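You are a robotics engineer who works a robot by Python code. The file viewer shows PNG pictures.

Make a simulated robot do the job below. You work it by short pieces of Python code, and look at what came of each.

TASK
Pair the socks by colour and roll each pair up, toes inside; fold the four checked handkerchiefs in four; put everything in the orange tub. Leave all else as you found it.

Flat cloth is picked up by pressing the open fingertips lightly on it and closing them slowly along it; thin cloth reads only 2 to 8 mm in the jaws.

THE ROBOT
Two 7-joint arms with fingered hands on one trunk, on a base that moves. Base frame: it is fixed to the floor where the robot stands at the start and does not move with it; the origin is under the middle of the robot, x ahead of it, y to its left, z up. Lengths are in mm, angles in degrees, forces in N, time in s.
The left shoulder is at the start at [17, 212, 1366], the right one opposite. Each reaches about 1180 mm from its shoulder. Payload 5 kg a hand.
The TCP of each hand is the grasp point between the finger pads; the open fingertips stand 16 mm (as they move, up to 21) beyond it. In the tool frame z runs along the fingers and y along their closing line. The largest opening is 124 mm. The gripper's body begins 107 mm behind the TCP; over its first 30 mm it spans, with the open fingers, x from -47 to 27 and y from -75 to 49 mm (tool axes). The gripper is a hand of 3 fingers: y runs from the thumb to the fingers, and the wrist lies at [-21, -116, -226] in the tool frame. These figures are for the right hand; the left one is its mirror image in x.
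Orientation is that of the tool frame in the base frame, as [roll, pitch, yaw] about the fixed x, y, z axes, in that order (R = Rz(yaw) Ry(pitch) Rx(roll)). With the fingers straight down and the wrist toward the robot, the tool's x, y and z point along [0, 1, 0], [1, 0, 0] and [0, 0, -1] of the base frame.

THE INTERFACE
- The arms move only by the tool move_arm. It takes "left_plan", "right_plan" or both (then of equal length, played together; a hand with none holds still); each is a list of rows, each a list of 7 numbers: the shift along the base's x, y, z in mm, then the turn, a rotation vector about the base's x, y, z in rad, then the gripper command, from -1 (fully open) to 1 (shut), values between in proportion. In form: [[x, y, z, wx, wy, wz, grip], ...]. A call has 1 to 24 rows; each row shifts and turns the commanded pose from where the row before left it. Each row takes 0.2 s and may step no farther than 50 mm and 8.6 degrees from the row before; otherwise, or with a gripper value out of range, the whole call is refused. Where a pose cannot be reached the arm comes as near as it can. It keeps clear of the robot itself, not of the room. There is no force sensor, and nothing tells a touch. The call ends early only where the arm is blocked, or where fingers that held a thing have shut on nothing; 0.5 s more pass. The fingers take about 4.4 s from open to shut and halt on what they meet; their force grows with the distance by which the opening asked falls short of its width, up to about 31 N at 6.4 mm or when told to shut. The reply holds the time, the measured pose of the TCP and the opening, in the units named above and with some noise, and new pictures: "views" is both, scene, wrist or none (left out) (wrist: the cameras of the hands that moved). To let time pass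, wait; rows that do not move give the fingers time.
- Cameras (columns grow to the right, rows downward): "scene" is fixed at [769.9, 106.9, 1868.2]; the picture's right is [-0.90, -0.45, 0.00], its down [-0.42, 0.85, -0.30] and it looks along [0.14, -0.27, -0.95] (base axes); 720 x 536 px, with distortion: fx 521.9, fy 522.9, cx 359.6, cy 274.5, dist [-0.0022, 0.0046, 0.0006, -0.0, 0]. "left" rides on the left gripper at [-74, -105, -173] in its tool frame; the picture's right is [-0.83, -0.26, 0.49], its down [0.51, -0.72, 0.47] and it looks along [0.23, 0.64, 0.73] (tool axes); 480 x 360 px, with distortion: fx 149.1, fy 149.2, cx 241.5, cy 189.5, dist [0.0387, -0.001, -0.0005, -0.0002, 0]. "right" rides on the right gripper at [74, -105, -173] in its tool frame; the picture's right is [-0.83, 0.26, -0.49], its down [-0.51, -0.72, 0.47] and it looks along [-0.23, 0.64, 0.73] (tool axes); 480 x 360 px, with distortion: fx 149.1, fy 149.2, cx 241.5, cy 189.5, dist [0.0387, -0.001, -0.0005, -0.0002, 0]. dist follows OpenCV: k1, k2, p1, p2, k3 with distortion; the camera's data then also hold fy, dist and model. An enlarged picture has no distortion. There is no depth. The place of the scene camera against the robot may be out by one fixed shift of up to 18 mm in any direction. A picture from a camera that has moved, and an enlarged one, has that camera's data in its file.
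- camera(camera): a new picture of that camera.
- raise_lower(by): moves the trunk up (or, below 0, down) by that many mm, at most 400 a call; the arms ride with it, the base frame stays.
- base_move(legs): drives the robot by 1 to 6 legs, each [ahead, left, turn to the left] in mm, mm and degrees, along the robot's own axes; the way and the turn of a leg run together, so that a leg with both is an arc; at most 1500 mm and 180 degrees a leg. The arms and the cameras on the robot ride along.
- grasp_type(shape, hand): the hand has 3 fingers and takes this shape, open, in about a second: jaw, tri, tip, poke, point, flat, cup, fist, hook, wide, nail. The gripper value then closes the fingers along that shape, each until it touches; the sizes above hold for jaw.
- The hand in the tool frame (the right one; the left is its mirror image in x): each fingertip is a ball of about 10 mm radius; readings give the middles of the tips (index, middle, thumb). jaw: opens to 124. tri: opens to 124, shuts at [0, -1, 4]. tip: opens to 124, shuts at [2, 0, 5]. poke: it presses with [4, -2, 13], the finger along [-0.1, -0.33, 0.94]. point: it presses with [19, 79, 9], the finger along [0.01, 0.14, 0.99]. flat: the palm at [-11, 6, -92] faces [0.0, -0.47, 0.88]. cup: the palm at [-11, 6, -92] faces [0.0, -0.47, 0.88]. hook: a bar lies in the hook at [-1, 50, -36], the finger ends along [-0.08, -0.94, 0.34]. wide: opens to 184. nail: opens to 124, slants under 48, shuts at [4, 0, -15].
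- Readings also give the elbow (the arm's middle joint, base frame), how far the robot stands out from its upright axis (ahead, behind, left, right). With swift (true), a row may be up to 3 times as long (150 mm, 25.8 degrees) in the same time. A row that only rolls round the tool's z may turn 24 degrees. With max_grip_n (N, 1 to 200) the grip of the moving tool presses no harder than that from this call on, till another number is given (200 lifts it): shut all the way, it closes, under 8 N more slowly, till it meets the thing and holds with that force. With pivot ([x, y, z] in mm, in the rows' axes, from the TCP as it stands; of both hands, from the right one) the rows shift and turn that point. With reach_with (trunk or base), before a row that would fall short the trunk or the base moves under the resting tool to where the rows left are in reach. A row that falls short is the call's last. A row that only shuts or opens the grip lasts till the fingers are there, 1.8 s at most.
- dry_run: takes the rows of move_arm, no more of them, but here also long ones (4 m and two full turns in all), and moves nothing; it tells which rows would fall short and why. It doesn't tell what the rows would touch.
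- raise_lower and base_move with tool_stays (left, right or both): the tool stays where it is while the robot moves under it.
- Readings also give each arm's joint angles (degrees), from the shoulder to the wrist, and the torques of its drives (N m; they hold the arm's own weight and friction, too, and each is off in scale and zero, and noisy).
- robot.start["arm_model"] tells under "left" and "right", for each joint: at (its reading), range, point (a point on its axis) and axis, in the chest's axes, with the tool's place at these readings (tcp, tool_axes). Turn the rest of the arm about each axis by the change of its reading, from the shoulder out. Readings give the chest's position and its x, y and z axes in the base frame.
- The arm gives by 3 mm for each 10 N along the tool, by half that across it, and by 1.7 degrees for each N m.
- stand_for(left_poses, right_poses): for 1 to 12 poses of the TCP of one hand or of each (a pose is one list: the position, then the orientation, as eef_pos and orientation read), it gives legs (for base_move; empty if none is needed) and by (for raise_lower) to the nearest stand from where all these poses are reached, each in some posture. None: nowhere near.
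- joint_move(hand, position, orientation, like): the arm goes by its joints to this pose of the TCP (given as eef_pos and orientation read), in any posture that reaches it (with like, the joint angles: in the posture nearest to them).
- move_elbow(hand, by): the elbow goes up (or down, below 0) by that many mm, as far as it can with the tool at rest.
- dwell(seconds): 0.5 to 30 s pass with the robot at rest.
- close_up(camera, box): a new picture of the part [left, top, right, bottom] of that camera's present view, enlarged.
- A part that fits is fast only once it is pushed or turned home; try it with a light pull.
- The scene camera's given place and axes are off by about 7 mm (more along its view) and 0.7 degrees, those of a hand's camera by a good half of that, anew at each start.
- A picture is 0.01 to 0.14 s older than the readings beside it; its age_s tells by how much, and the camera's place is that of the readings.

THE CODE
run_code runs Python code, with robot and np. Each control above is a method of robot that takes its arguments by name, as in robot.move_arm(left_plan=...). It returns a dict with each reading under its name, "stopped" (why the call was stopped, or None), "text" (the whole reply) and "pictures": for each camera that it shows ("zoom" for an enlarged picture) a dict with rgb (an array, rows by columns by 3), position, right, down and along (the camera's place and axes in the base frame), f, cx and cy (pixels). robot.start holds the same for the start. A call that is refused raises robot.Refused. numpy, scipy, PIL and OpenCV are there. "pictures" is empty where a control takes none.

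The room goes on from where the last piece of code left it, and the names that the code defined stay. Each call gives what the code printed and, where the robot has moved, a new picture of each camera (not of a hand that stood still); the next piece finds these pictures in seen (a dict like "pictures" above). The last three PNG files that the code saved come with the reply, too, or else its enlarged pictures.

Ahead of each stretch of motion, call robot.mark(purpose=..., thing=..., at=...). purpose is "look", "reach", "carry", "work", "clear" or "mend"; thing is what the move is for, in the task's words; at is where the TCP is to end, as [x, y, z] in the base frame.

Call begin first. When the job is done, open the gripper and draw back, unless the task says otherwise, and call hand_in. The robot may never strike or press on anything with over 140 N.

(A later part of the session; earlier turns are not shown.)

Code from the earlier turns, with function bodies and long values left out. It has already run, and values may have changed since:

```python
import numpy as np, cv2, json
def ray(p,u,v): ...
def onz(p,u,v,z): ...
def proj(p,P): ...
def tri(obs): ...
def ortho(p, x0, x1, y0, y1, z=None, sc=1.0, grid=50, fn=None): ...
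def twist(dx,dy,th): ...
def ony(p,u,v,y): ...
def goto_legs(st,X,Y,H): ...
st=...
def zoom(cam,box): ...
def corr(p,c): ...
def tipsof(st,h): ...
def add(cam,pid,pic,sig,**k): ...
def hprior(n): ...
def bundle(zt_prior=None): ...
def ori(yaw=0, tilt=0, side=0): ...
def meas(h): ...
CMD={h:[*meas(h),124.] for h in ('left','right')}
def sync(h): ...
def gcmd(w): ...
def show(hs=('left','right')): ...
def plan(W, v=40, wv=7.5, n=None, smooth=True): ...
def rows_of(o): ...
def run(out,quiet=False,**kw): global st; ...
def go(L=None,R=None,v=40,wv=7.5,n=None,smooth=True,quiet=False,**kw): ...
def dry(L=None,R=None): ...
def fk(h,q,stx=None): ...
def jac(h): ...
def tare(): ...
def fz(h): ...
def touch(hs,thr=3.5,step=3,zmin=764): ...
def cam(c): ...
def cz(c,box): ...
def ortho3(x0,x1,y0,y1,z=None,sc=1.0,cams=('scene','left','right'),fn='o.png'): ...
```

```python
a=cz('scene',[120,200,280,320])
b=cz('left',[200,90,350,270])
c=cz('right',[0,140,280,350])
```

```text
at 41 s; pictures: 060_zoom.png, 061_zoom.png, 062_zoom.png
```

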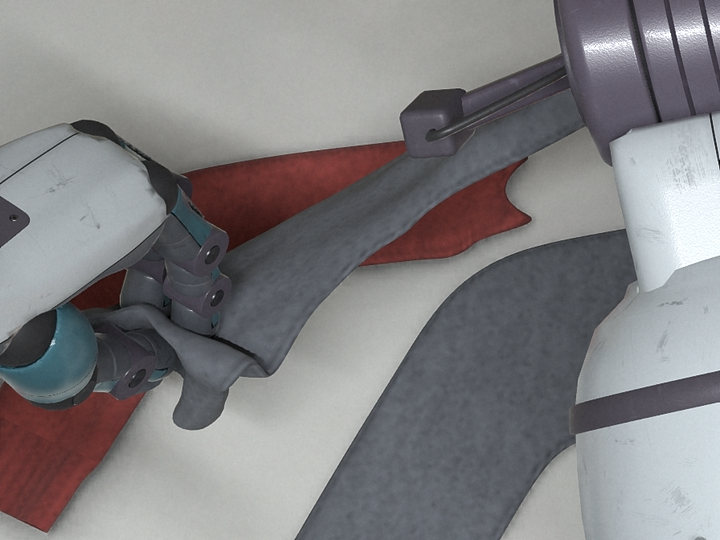

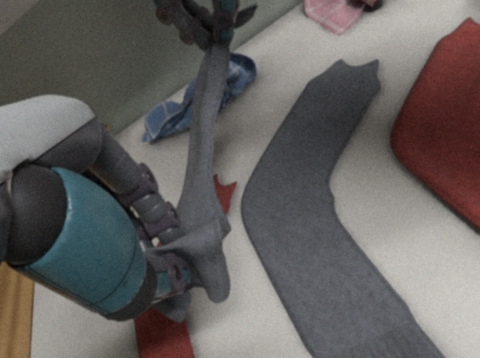

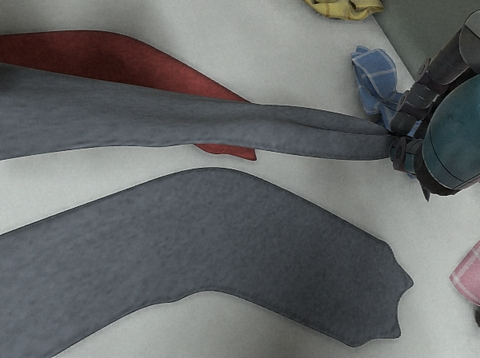

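```python
nn=np.array([0.836,-0.549,0]);Lf=np.array([1166,17,0.]);Rf=np.array([1030,-192,0.])
wp=[(100,868),(70,835),(32,803),(0,786)]
go(L=[(Lf+o*nn+[0,0,z],) for o,z in wp],R=[(Rf+o*nn+[0,0,z],) for o,z in wp],v=14)
b=cz('left',[180,60,380,290])
c=cz('right',[0,120,300,345])
ortho3(930,1270,-300,140,sc=1.3)
```

```text
l t 44.9 p [1166.1, 16.1, 785.1] err [0.1, -0.9, -0.9] rot [-0.1, -0.1, 0.1] w 5.6 low 771.2 tq [13.77, -3.23, 2.74, 14.43, -1.14, 1.26] q [10, 13, -42, 118, -17, -82, 43]
r t 44.9 p [1029.1, -191.6, 785.4] err [-0.9, 0.4, -0.6] rot [-0.2, -0.0, 0.1] w 12.6 low 772.4 tq [28.72, 13.43, 13.46, 12.72, 0.57, 1.39] q [33, 35, -35, 95, 45, -56, -7]
at 45 s; pictures: scene, right, left, o.png
```

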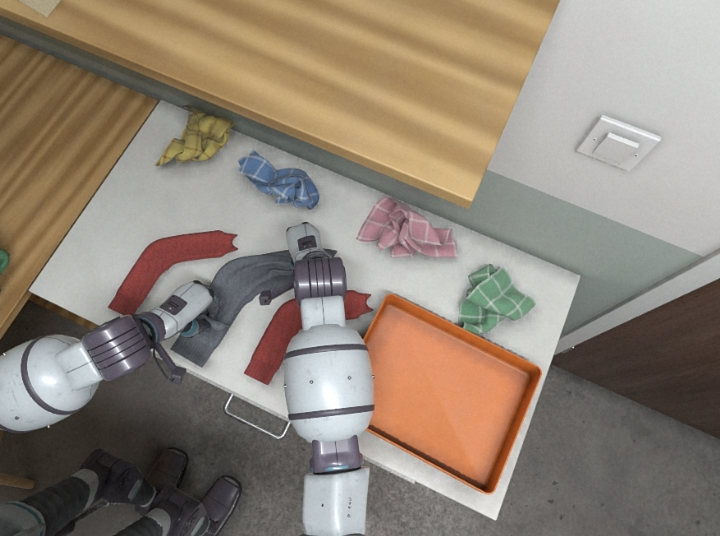

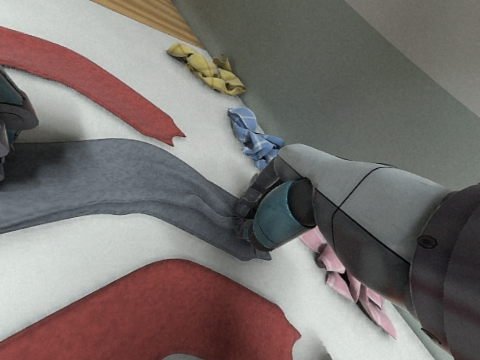

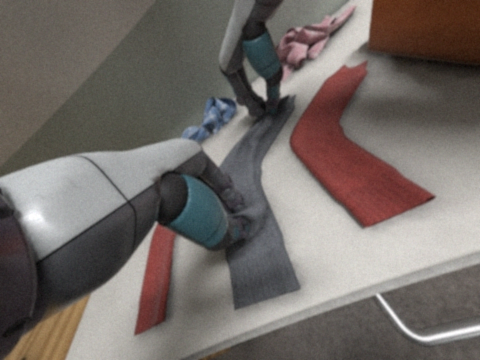

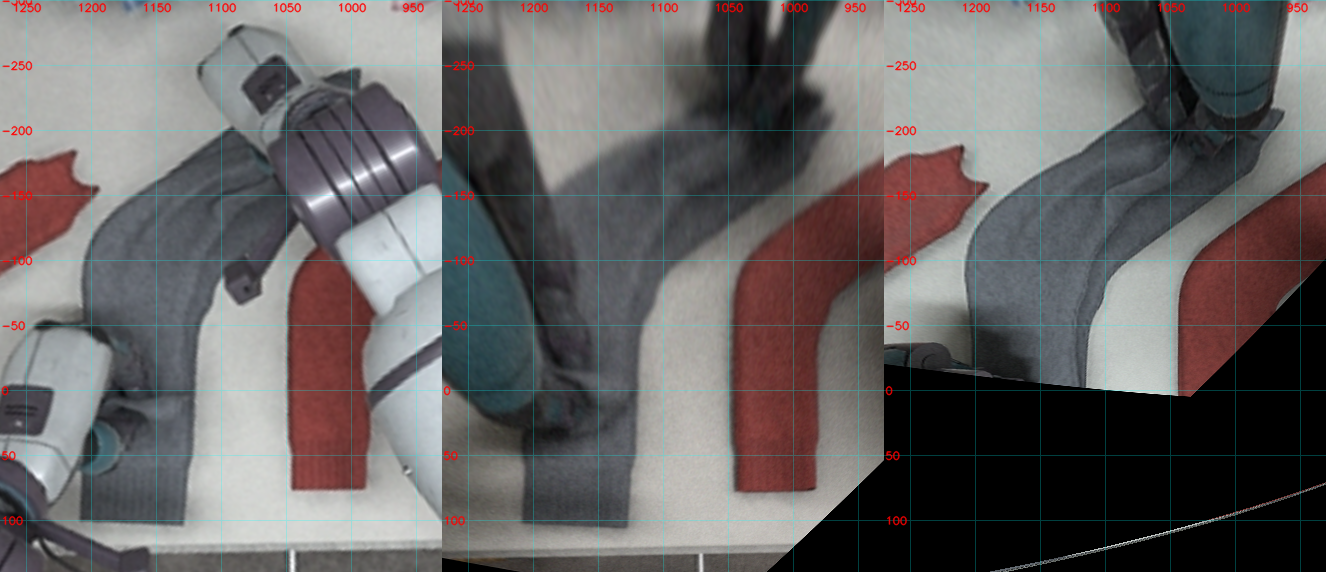

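```python
tare()
robot.mark(purpose='clear',thing='grey sock',at=[1030,-192,830])
go(L=[([1165,17,777],)],R=[([1030,-193,776.5],)],v=6); print(fz('left'),fz('right'))
CMD['left'][2]=6;CMD['right'][2]=12
go(L=[([1165,49,777.5],None,70)],R=[([1030,-193,777.5],None,62)],n=[12]); print(fz('left'),fz('right'))
go(L=[([1165,52,815],None,70)],R=[([1030,-193,815],None,62)],v=15)
b=cz('left',[180,60,380,320])
c=cz('right',[0,120,320,345])
```

```text
l t 45.8 p [1165.3, 16.1, 777.5] err [0.3, -0.9, 0.5] rot [-0.1, -0.1, 0.1] w 5.6 low 763.6 tq [13.48, -1.33, 2.74, 12.94, -0.83, 0.77] q [10, 13, -42, 117, -17, -81, 43]
r t 45.8 p [1029.6, -193.2, 778.6] err [-0.4, -0.2, 2.1] rot [-0.4, -0.1, 0.1] w 12.8 low 765.7 tq [25.19, 13.4, 11.68, 11.0, 0.27, 0.68] q [33, 34, -35, 94, 45, -55, -7]
3.3 5.1
l t 48.7 p [1165.7, 48.2, 776.6] err [0.7, -0.8, -0.9] rot [-0.1, -0.1, -0.0] w 68.6 low 762.6 tq [11.96, -3.63, 2.41, 14.56, -0.92, 1.1] q [7, 13, -43, 120, -19, -81, 44]
r t 48.7 p [1029.1, -192.7, 779.0] err [-0.9, 0.3, 1.5] rot [-0.0, 0.2, 0.1] w 64.4 low 764.3 tq [25.46, 13.73, 12.34, 11.25, 0.53, 1.12] q [33, 34, -35, 94, 45, -56, -7]
1.1 3.3
l t 50.0 p [1165.5, 51.0, 814.0] err [0.5, -1.0, -1.0] rot [-0.1, 0.0, 0.0] w 69.7 low 799.4 tq [13.55, -4.07, 4.07, 13.44, -1.04, 1.05] q [8, 13, -43, 124, -19, -86, 42]
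r t 50.0 p [1030.2, -192.6, 814.8] err [0.2, 0.4, -0.2] rot [-0.2, -0.0, 0.1] w 61.9 low 800.3 tq [30.27, 13.35, 13.52, 12.65, 0.53, 1.3] q [34, 35, -35, 97, 45, -59, -5]
at 50 s; pictures: scene, right, left, 073_zoom.png, 074_zoom.png
```

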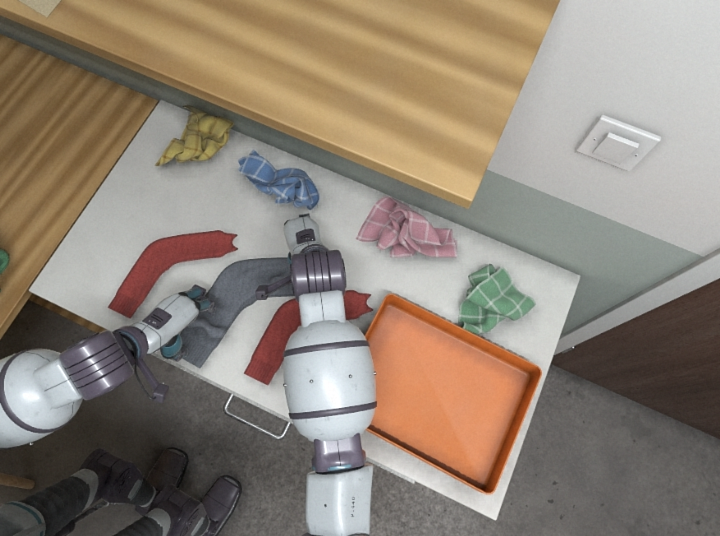

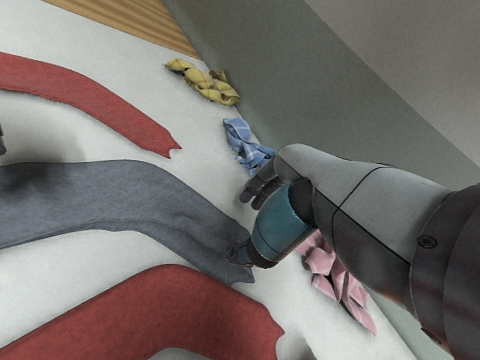

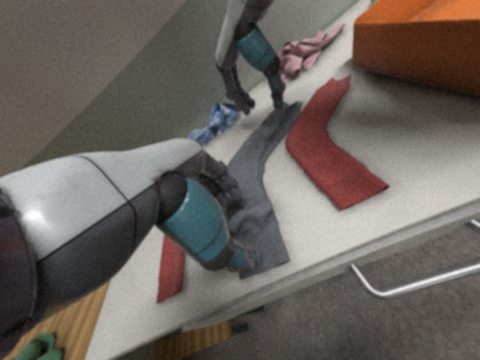

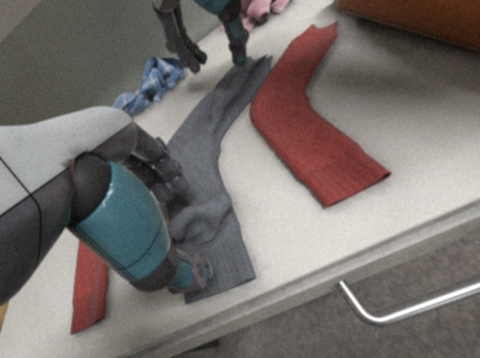

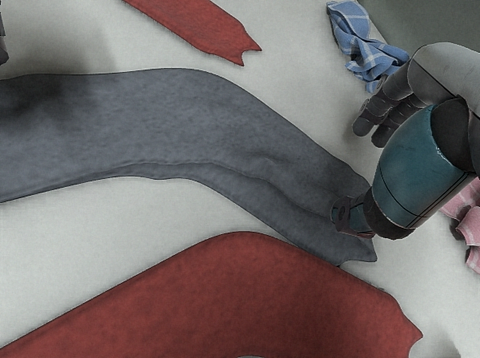

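```python
a=cz('scene',[150,270,270,380])
b=cz('left',[205,170,305,290])
ortho3(1090,1240,-60,130,sc=2.8,cams=('scene','left'))
```

```text
at 50 s; pictures: o.png
```

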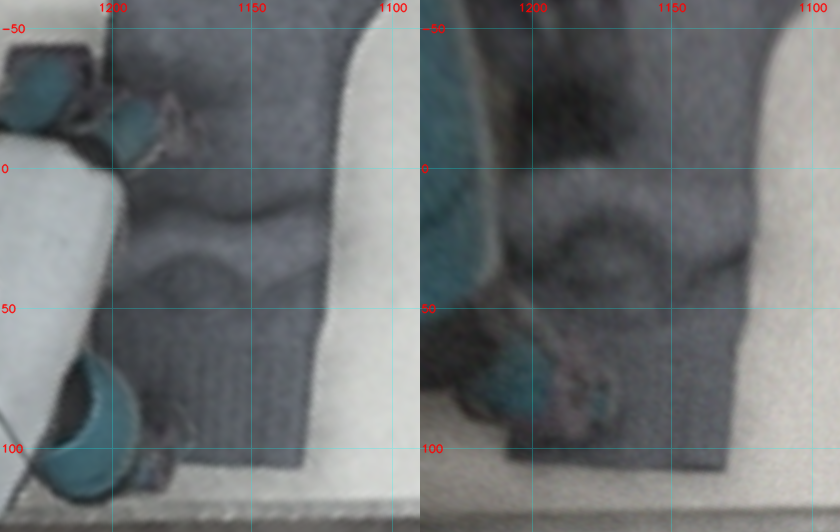

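```python
a=cz('scene',[150,280,270,370])
b=cz('left',[205,170,305,290])
```

```text
at 50 s; pictures: 080_zoom.png, 081_zoom.png
```

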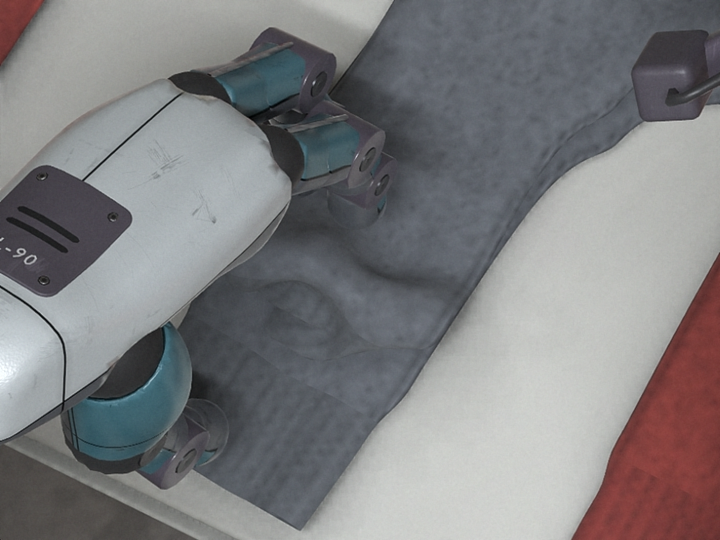

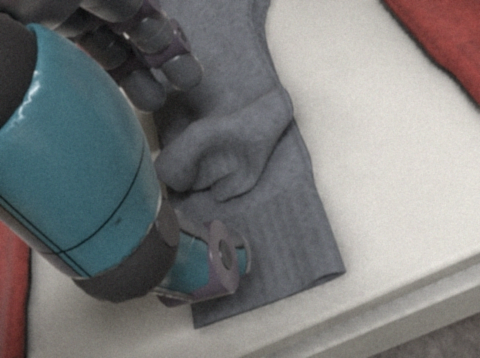

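```python
robot.mark(purpose='mend',thing='grey sock',at=[1165,42,776])
go(L=[([1164,20,800],ori(0,2),20)],n=[9]); tare()
go(L=[([1164,20,776],)],v=8); print(fz('left'),st['left_fingertips'])
b=cz('left',[205,170,305,290])
go(L=[([1164,43,775],None,66)],n=[9]); print(fz('left'),st['left_fingertips'])
a=cz('scene',[150,280,270,370])
b=cz('left',[205,170,305,290])
```

```text
l t 52.2 p [1163.8, 18.7, 799.0] err [-0.2, -1.3, -1.0] rot [0.1, 0.1, 0.1] w 21.8 low 784.0 tq [13.77, -3.65, 2.95, 13.16, -1.23, 1.05] q [10, 12, -42, 120, -17, -83, 42]
l t 53.4 p [1164.1, 19.0, 777.0] err [0.1, -1.0, 1.0] rot [0.2, 0.2, 0.1] w 20.0 low 762.7 tq [12.04, -2.15, 3.07, 11.04, -0.78, 0.51] q [10, 13, -42, 118, -18, -80, 44]
4.5 [[-7.9, 19.3, 4.9], [14.7, 18.9, 3.8], [0.0, -21.0, 2.7]]
l t 55.7 p [1163.9, 41.3, 777.2] err [-0.1, -1.7, 2.2] rot [0.1, 0.1, -0.0] w 70.6 low 762.8 tq [8.77, -0.56, 0.0, 9.89, -0.26, 0.0] q [7, 13, -43, 120, -20, -80, 44]
9.1 [[-7.3, 44.4, 4.6], [15.1, 46.3, 3.9], [-1.0, -47.3, 2.8]]
at 56 s; pictures: scene, left, 084_zoom.png, 086_zoom.png, 087_zoom.png
```

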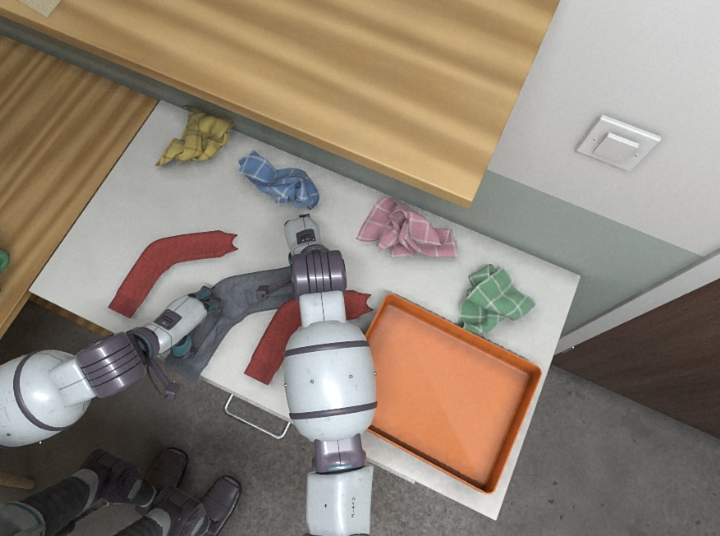

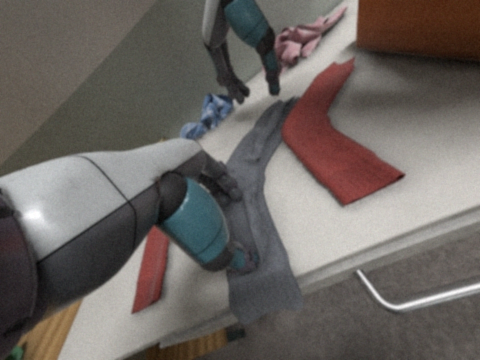

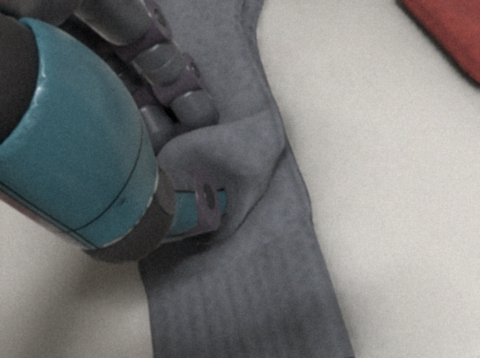

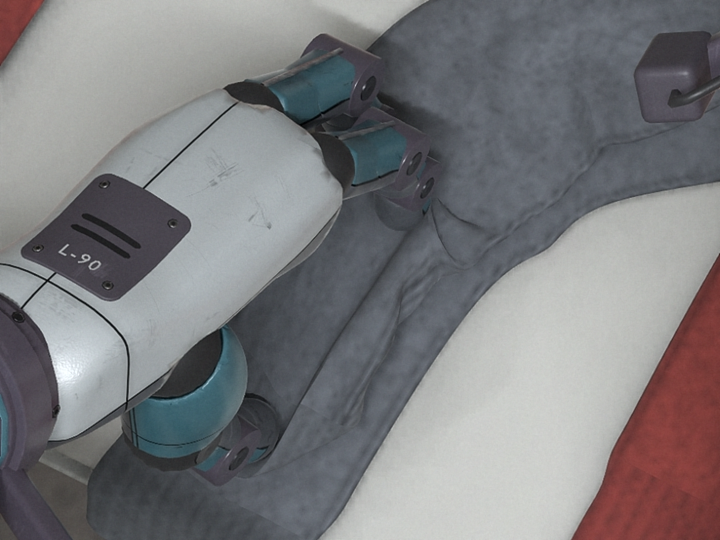

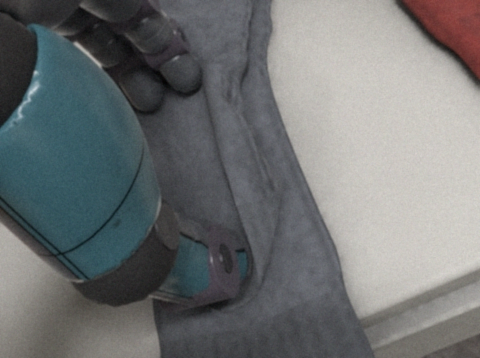

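```python
robot.mark(purpose='reach',thing='red sock',at=[910,-149,776])
go(L=[([1160,43,815],ori(-5,1.5),66),([1015,55,805],ori(-90,1),46)],R=[([1025,-190,835],ori(36,1),60),([910,-149,805],ori(34,1),46)],v=25)
ortho3(830,1260,-280,170,sc=1.0)
a=cz('right',[0,100,340,360])
```

```text
l t 59.2 p [1015.6, 54.1, 803.9] err [0.6, -0.9, -1.1] rot [-0.2, 0.1, -0.1] w 47.2 low 789.2 tq [26.81, -4.73, 12.02, 11.87, 0.49, 1.16] q [39, 18, -62, 106, 50, -67, -26]
r t 59.2 p [910.3, -148.1, 804.9] err [0.3, 0.9, -0.1] rot [-0.1, -0.1, -0.2] w 46.6 low 790.6 tq [24.78, 21.34, 15.03, 11.49, 0.36, 1.18] q [26, 47, -28, 100, 53, -53, -8]
at 59 s; pictures: scene, right, left, o.png
```

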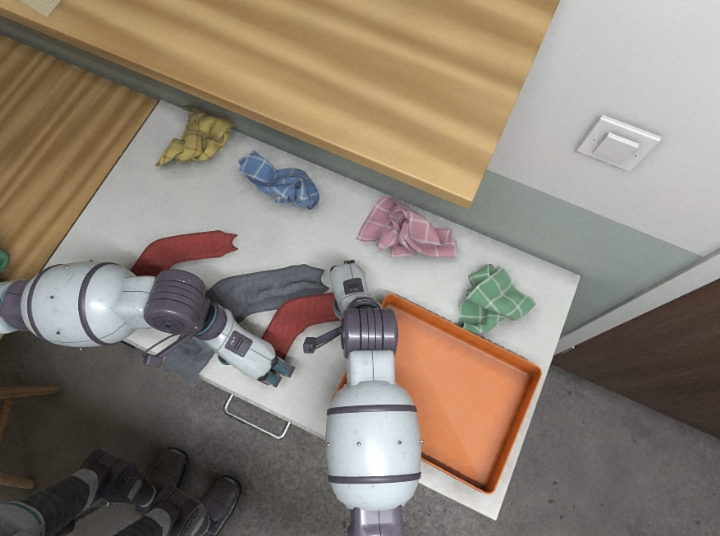

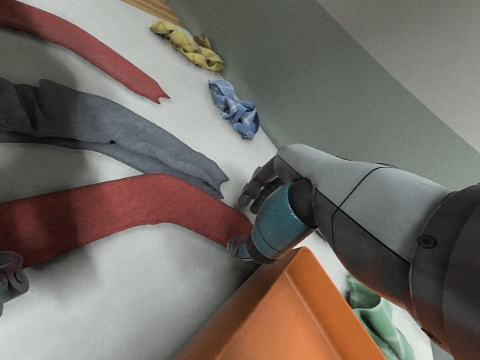

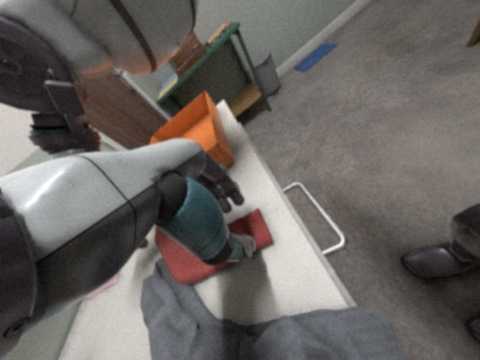

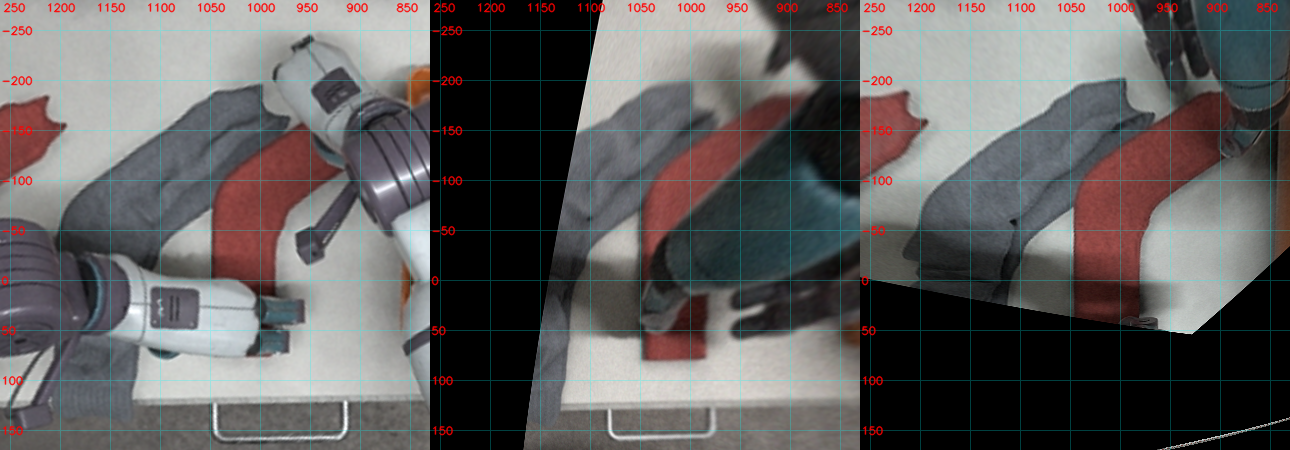

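```python
tare()
go(L=[([1015,56,773],None,42)],R=[([911,-150,773.5],None,42)],v=9); print(fz('left'),fz('right'))
robot.mark(purpose='carry',thing='red sock',at=[1241,-144,780])
go(L=[([1015,56,772.5],None,0),(None,None,0)],R=[([911,-150,772.5],None,0),(None,None,0)],n=[8,1],max_grip_n=14); print(fz('left'),fz('right'),st['left_fingertips'],st['right_fingertips'])
go(L=[([1013,53,815],)],R=[([913,-147,815],)],v=12)
```

```text
l t 60.5 p [1015.9, 55.5, 773.8] err [0.9, -0.5, 0.8] rot [-0.2, -0.0, -0.0] w 41.9 low 759.2 tq [23.82, -2.32, 8.09, 10.04, -0.04, 0.4] q [38, 18, -63, 103, 50, -64, -28]
r t 60.5 p [910.9, -149.3, 778.7] err [-0.1, 0.7, 5.2] rot [0.1, 0.2, -0.2] w 42.8 low 763.8 tq [17.32, 19.75, 9.49, 7.48, 0.07, 0.08] q [25, 45, -29, 98, 52, -51, -10]
7.2 11.2
l t 63.6 p [1015.5, 55.4, 772.2] err [0.5, -0.6, -0.3] rot [-0.2, 0.2, -0.0] w 9.5 low 757.8 tq [25.36, -3.71, 10.82, 11.84, 0.31, 0.89] q [38, 18, -63, 103, 50, -64, -28]
r t 63.6 p [910.7, -150.0, 776.6] err [-0.3, 0.0, 4.1] rot [-0.3, -0.2, -0.2] w 13.3 low 763.9 tq [18.06, 21.36, 11.12, 8.48, 0.24, 0.11] q [25, 45, -29, 98, 53, -51, -10]
2.1 9.2 [[-9.7, 13.0, 4.6], [15.2, 13.5, 2.7], [-1.1, -5.3, 1.2]] [[9.3, 11.5, 3.0], [-15.1, 14.2, 2.6], [1.1, -6.6, 0.8]]
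l t 64.9 p [1013.7, 51.6, 814.0] err [0.7, -1.4, -1.0] rot [-0.2, 0.1, -0.0] w 6.8 low 799.4 tq [27.56, -2.05, 12.07, 12.49, 0.47, 1.15] q [40, 18, -62, 106, 50, -68, -25]
r t 64.9 p [912.6, -145.7, 815.1] err [-0.4, 1.3, 0.1] rot [-0.1, -0.1, -0.2] w 5.6 low 801.8 tq [24.09, 21.46, 15.73, 11.06, 0.55, 1.37] q [26, 47, -28, 102, 53, -54, -7]
at 65 s; pictures: scene, right, left
```

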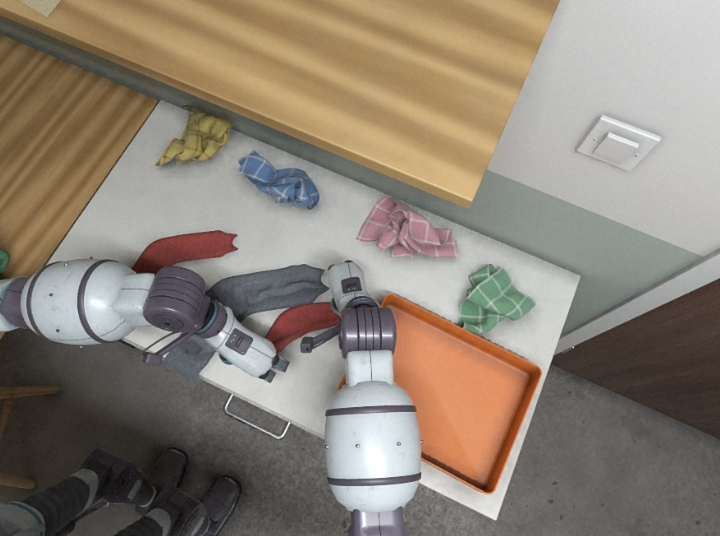

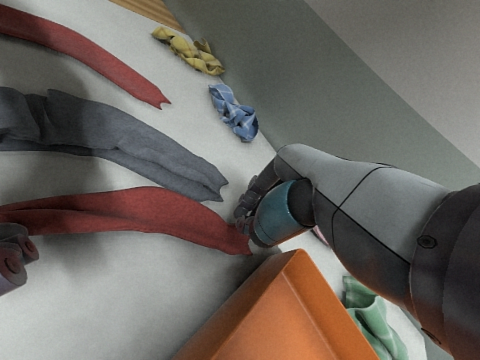

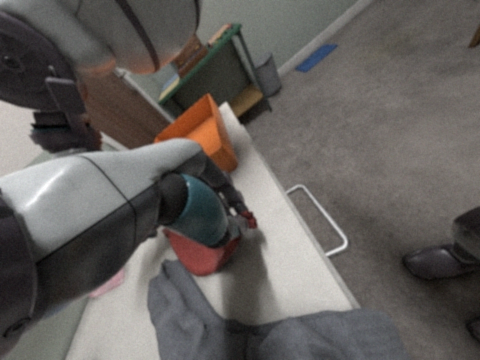

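```python
print(st['left_fingertips'],st['right_fingertips'])
a=cz('right',[170,170,310,290])
b=cz('scene',[260,270,380,360])
```

```text
[[-8.4, 12.0, 4.8], [15.6, 11.2, 3.0], [-0.5, -6.6, 1.9]] [[9.4, 8.9, 3.5], [-14.7, 10.1, 3.3], [-0.2, -4.1, 1.3]]
at 65 s; pictures: 099_zoom.png, 100_zoom.png
```

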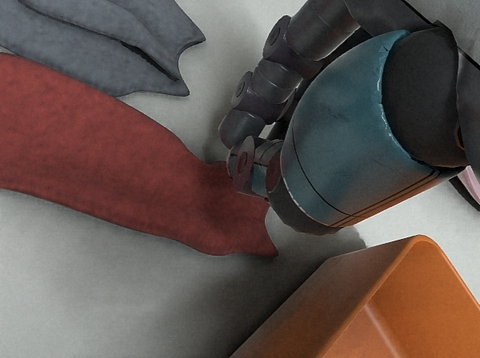

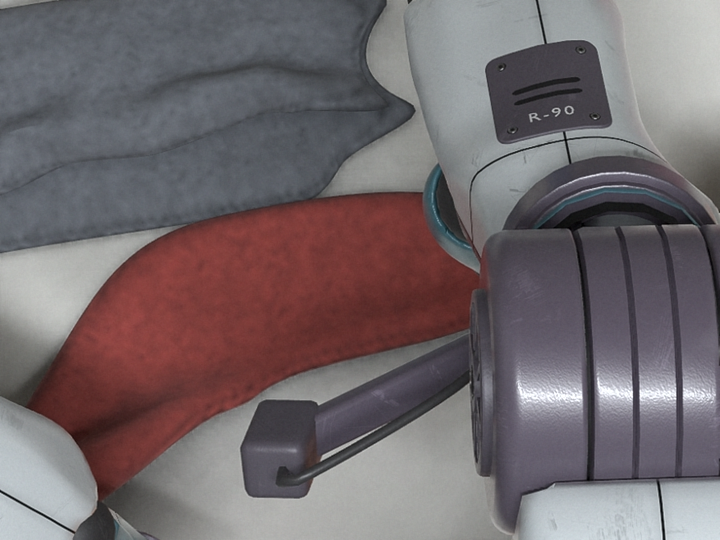

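```python
ortho3(830,1080,-240,20,sc=2.4,cams=('scene','right'))
```

```text
at 65 s; pictures: o.png
```

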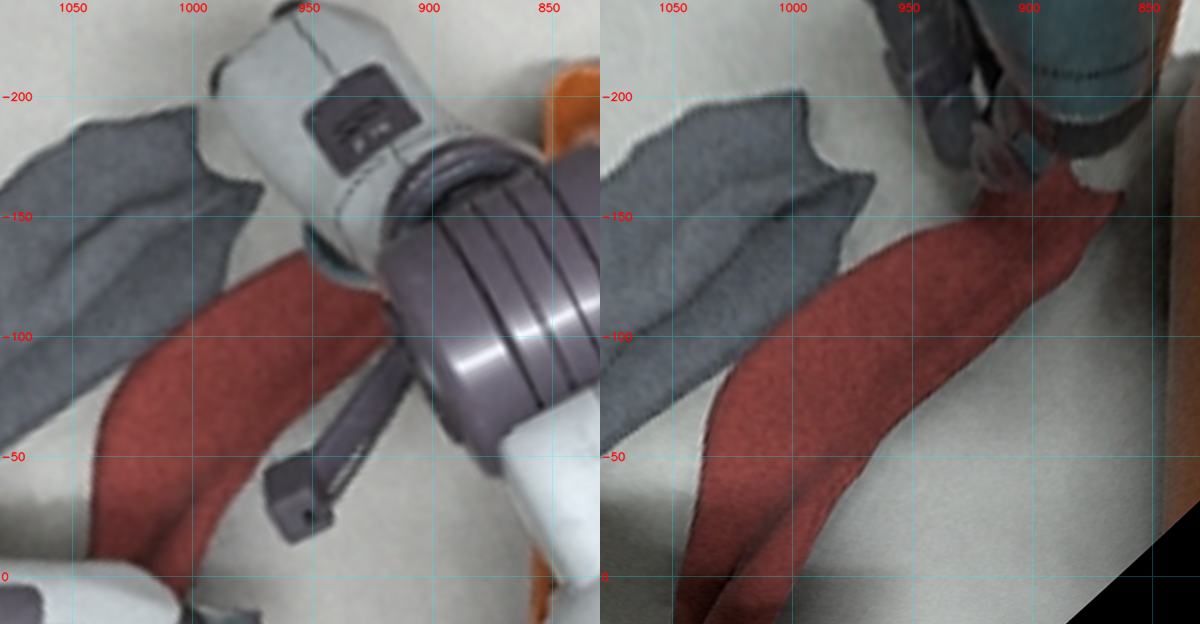

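```python
robot.mark(purpose='mend',thing='red sock',at=[924,-122,776])
go(R=[([924,-122,800],ori(-22,1),60)],n=[10]); tare()
go(R=[([924,-122,775.5],)],v=9); print(fz('right'),st['right_fingertips'])
ortho3(830,1080,-240,20,sc=2.4,cams=('right',))
```

```text
r t 67.4 p [923.8, -121.1, 800.0] err [-0.2, 0.9, 0.0] rot [0.1, -0.3, -0.2] w 52.6 low 785.1 tq [19.38, 13.76, 9.88, 14.59, -0.56, 1.04] q [15, 28, -19, 111, 1, -79, 48]
r t 68.4 p [923.7, -121.3, 777.5] err [-0.3, 0.7, 2.0] rot [0.1, -0.0, -0.1] w 57.8 low 762.6 tq [17.11, 12.44, 8.33, 12.99, -0.4, 0.8] q [15, 28, -19, 109, 0, -76, 49]
3.5 [[10.2, 38.8, 4.8], [-16.1, 38.9, 4.7], [0.5, -41.5, 4.2]]
at 68 s; pictures: scene, right, o.png
```

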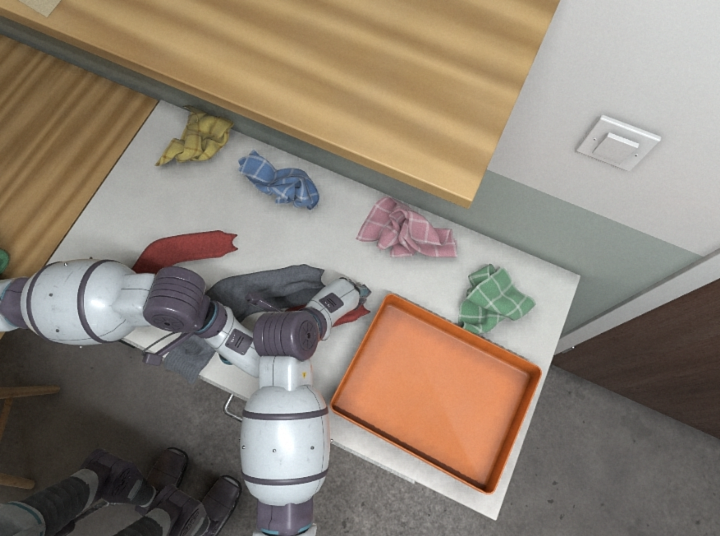

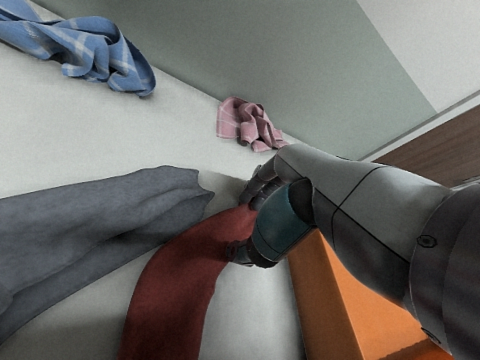

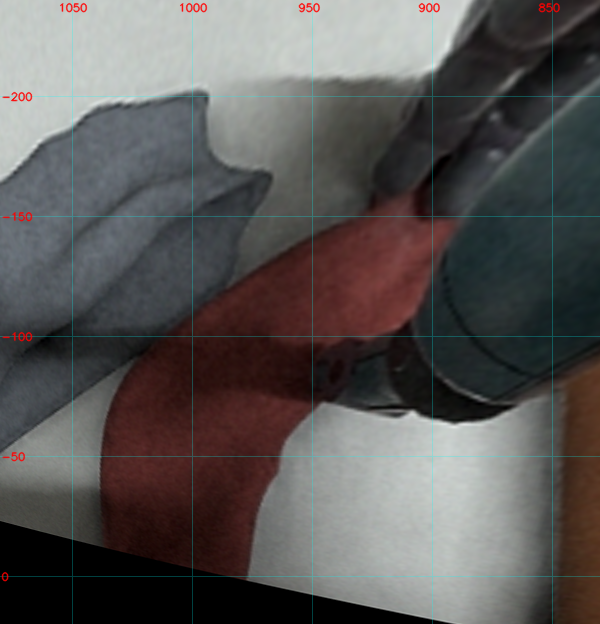

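```python
go(R=[([929,-110,774],None,0),(None,None,0)],n=[11,1],max_grip_n=14); print(fz('right'),st['right_fingertips'])
go(R=[([929,-110,815],)],v=12);print(st['right_fingertips'])
a=cz('right',[150,160,300,290])
```

```text
r t 71.3 p [928.9, -109.3, 775.2] err [-0.1, 0.7, 1.2] rot [-0.1, 0.0, -0.1] w 13.0 low 761.8 tq [16.62, 13.03, 8.65, 12.7, -0.3, 0.59] q [13, 28, -19, 110, -1, -76, 49]
4.4 [[7.7, 13.1, 3.7], [-15.6, 11.8, 3.1], [0.9, -6.4, 0.5]]
r t 72.6 p [928.3, -109.1, 814.5] err [-0.7, 0.9, -0.5] rot [0.0, -0.0, -0.1] w 6.3 low 801.0 tq [18.65, 12.63, 9.5, 14.63, -0.55, 1.02] q [14, 29, -19, 114, 1, -81, 48]
[[9.3, 13.0, 3.7], [-15.3, 9.9, 3.0], [1.0, -7.2, 1.6]]
at 73 s; pictures: scene, right, 109_zoom.png
```

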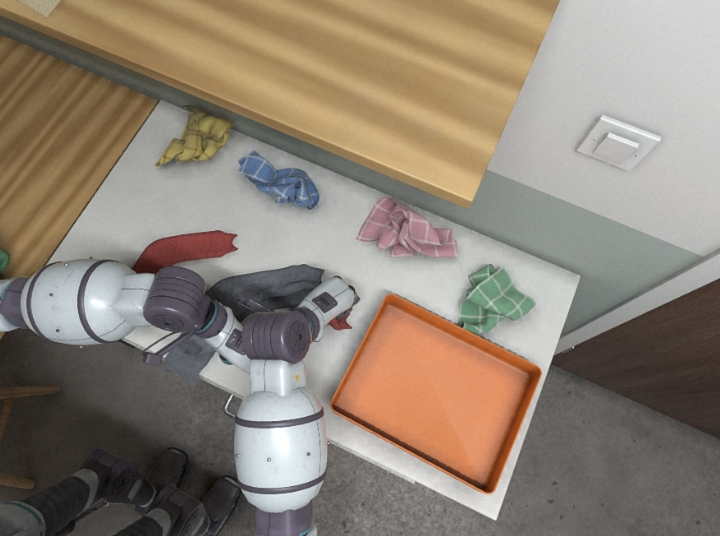

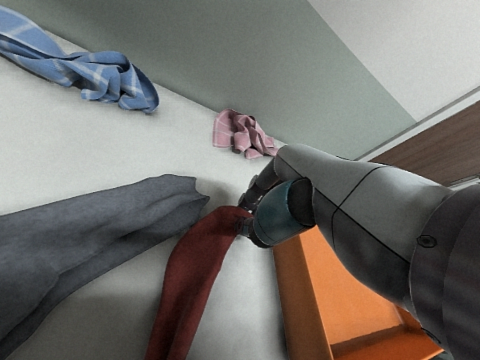

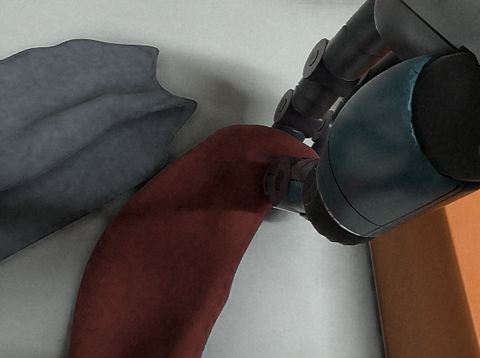

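```python
robot.mark(purpose='carry',thing='red sock',at=[1268,-108,780])
go(L=[([1025,53,885],),([1396,40,875],ori(-90,1))],R=[([941,-112,885],),([1318,-130,875],ori(-15,1))],v=32)
a=cz('right',[100,140,330,340])
b=cz('scene',[100,180,260,300])
```

```text
l t 77.5 p [1397.8, 39.0, 872.8] err [1.8, -1.0, -2.2] rot [0.3, -0.0, -0.0] w 6.7 low 858.3 tq [22.22, 20.09, 16.15, 6.31, 0.68, 0.6] q [31, 60, -42, 118, 86, -63, -53]
r t 77.5 p [1318.9, -129.4, 874.2] err [0.9, 0.6, -0.8] rot [-0.1, -0.2, 0.1] w 4.0 low 858.9 tq [27.34, -9.01, 6.58, 14.62, -0.72, 0.9] q [34, 1, -47, 100, -16, -97, 58]
at 78 s; pictures: scene, right, left, 112_zoom.png, 113_zoom.png
```

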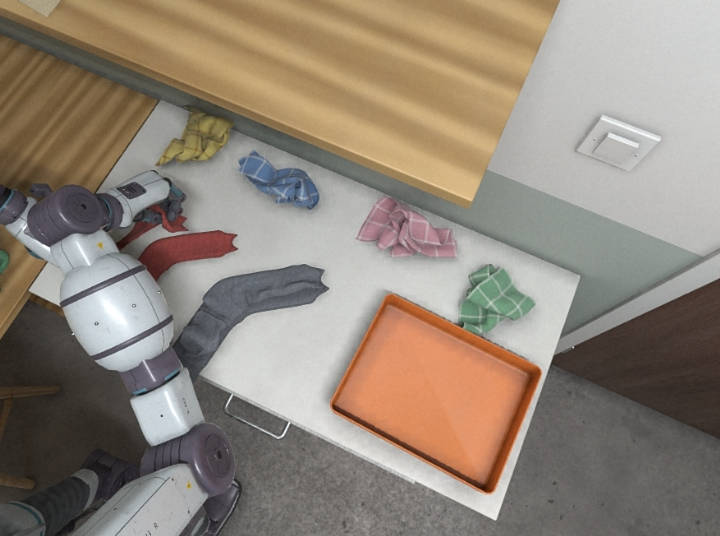

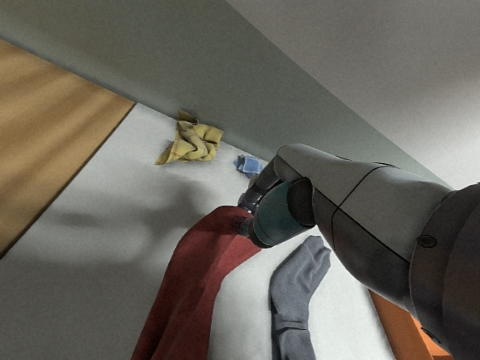

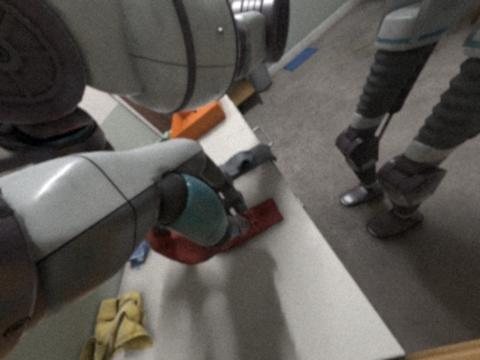

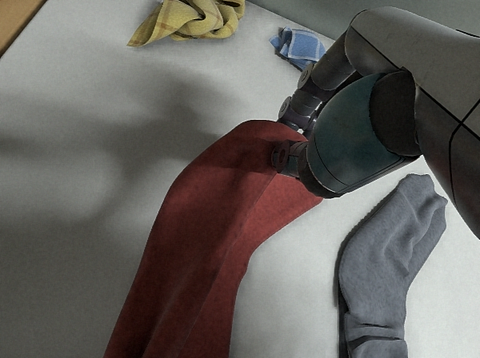

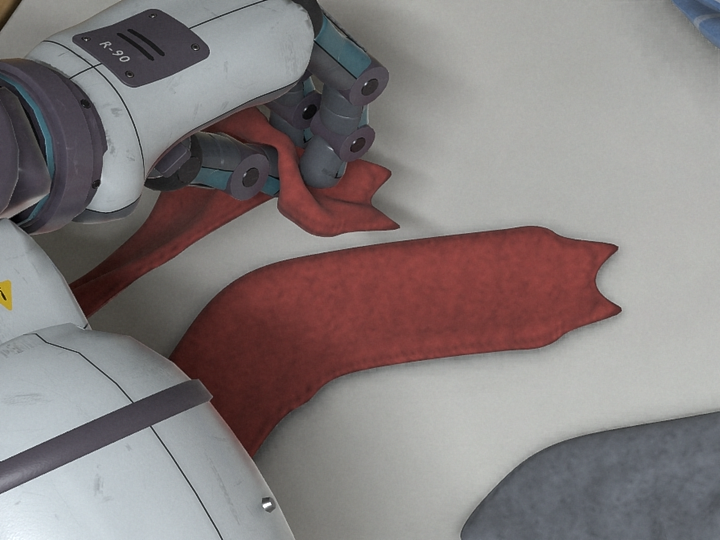

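```python
nn=np.array([0.91,-0.41,0]);Lf=np.array([1345,61,0.]);Rf=np.array([1268,-106,0.])
wp=[(42,835),(20,803),(0,785)]
go(L=[(Lf+o*nn+[0,0,z-4],) for o,z in wp],R=[(Rf+o*nn+[0,0,z],ori(-20,1)) for o,z in wp],v=14)
a=cz('right',[100,140,330,360])
b=cz('scene',[100,200,260,320])
c=cz('left',[130,170,310,305])
```

```text
l t 79.9 p [1345.8, 59.8, 779.6] err [0.8, -1.2, -1.4] rot [0.3, -0.1, -0.1] w 6.7 low 765.0 tq [20.6, 16.69, 13.85, 9.48, 0.98, 0.59] q [27, 52, -48, 114, 76, -58, -53]
r t 79.9 p [1268.0, -105.4, 784.4] err [0.0, 0.6, -0.6] rot [-0.2, -0.2, 0.1] w 4.0 low 769.1 tq [23.1, -6.72, 6.12, 14.97, -0.79, 0.83] q [28, 6, -47, 99, -18, -91, 65]
at 80 s; pictures: scene, right, left, 116_zoom.png, 117_zoom.png, 118_zoom.png
```

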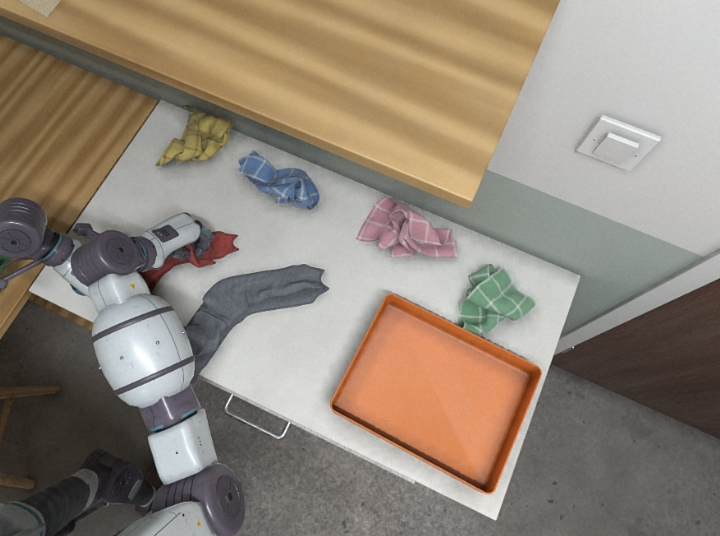

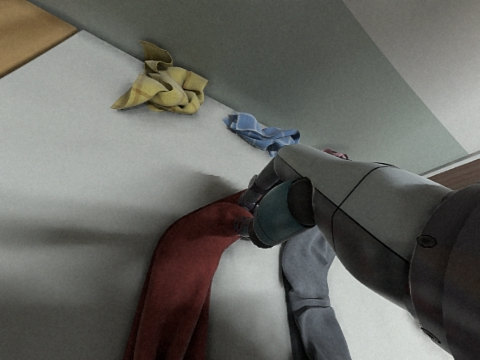

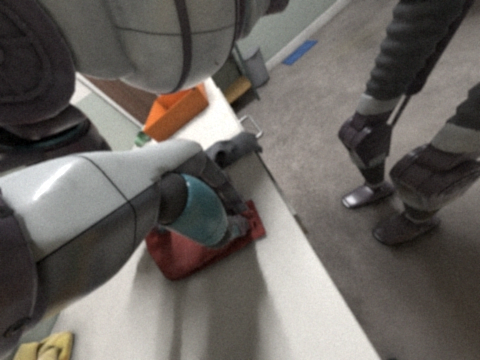

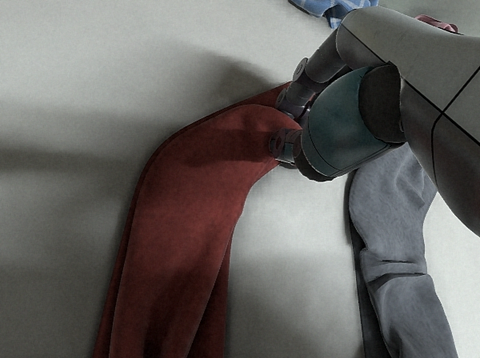

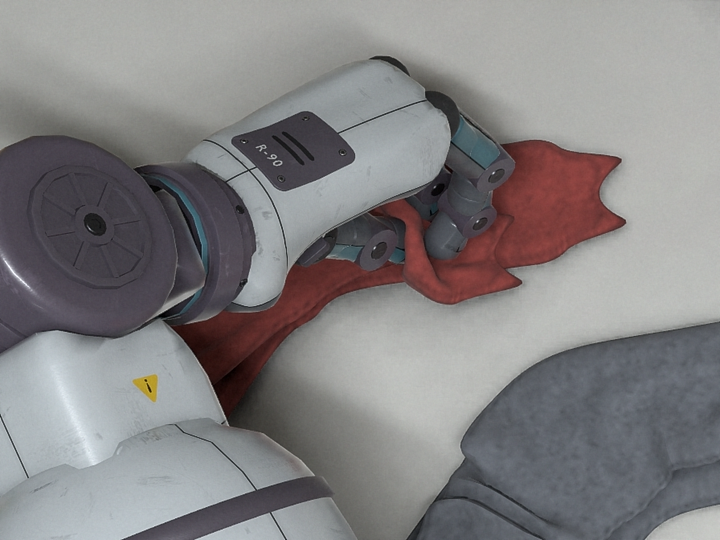

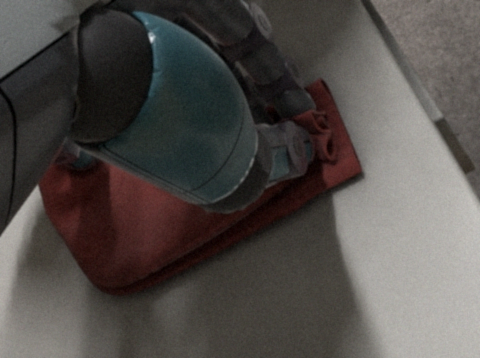

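```python
robot.mark(purpose='clear',thing='red sock',at=[1255,-132,830])
go(L=[([1345,63,776],)],R=[([1268,-107,780.5],)],v=6,quiet=True)
CMD['left'][2]=7;CMD['right'][2]=5
go(L=[([1345,63,776],None,50)],R=[([1254,-132,780.5],None,60)],n=[10])
go(L=[([1350,66,830],)],R=[([1250,-135,830],)],v=18)
a=cz('right',[100,140,330,360])
b=cz('scene',[100,200,260,320])
c=cz('left',[130,170,310,305])
```

```text
l t 83.9 p [1346.2, 61.8, 776.0] err [1.2, -1.2, 0.0] rot [-0.0, -0.1, -0.1] w 54.2 low 761.1 tq [17.84, 16.89, 12.15, 7.25, 0.39, 0.55] q [27, 52, -48, 114, 76, -58, -53]
r t 83.9 p [1254.0, -132.1, 779.6] err [0.0, -0.1, -0.9] rot [-0.1, -0.2, 0.1] w 60.3 low 765.4 tq [24.13, -5.39, 6.68, 15.75, -0.76, 0.63] q [29, 6, -45, 97, -17, -89, 63]
l t 86.0 p [1350.5, 64.7, 828.3] err [0.5, -1.3, -1.7] rot [0.0, 0.2, -0.1] w 50.9 low 813.8 tq [20.47, 17.02, 14.61, 8.55, 0.56, 0.7] q [28, 55, -46, 119, 78, -60, -49]
r t 86.0 p [1249.7, -134.8, 829.8] err [-0.3, 0.2, -0.2] rot [-0.1, -0.3, 0.1] w 60.3 low 814.6 tq [25.92, -6.01, 6.66, 15.09, -0.83, 0.76] q [31, 6, -44, 101, -15, -94, 61]
at 86 s; pictures: scene, right, left, 123_zoom.png, 124_zoom.png, 125_zoom.png
```

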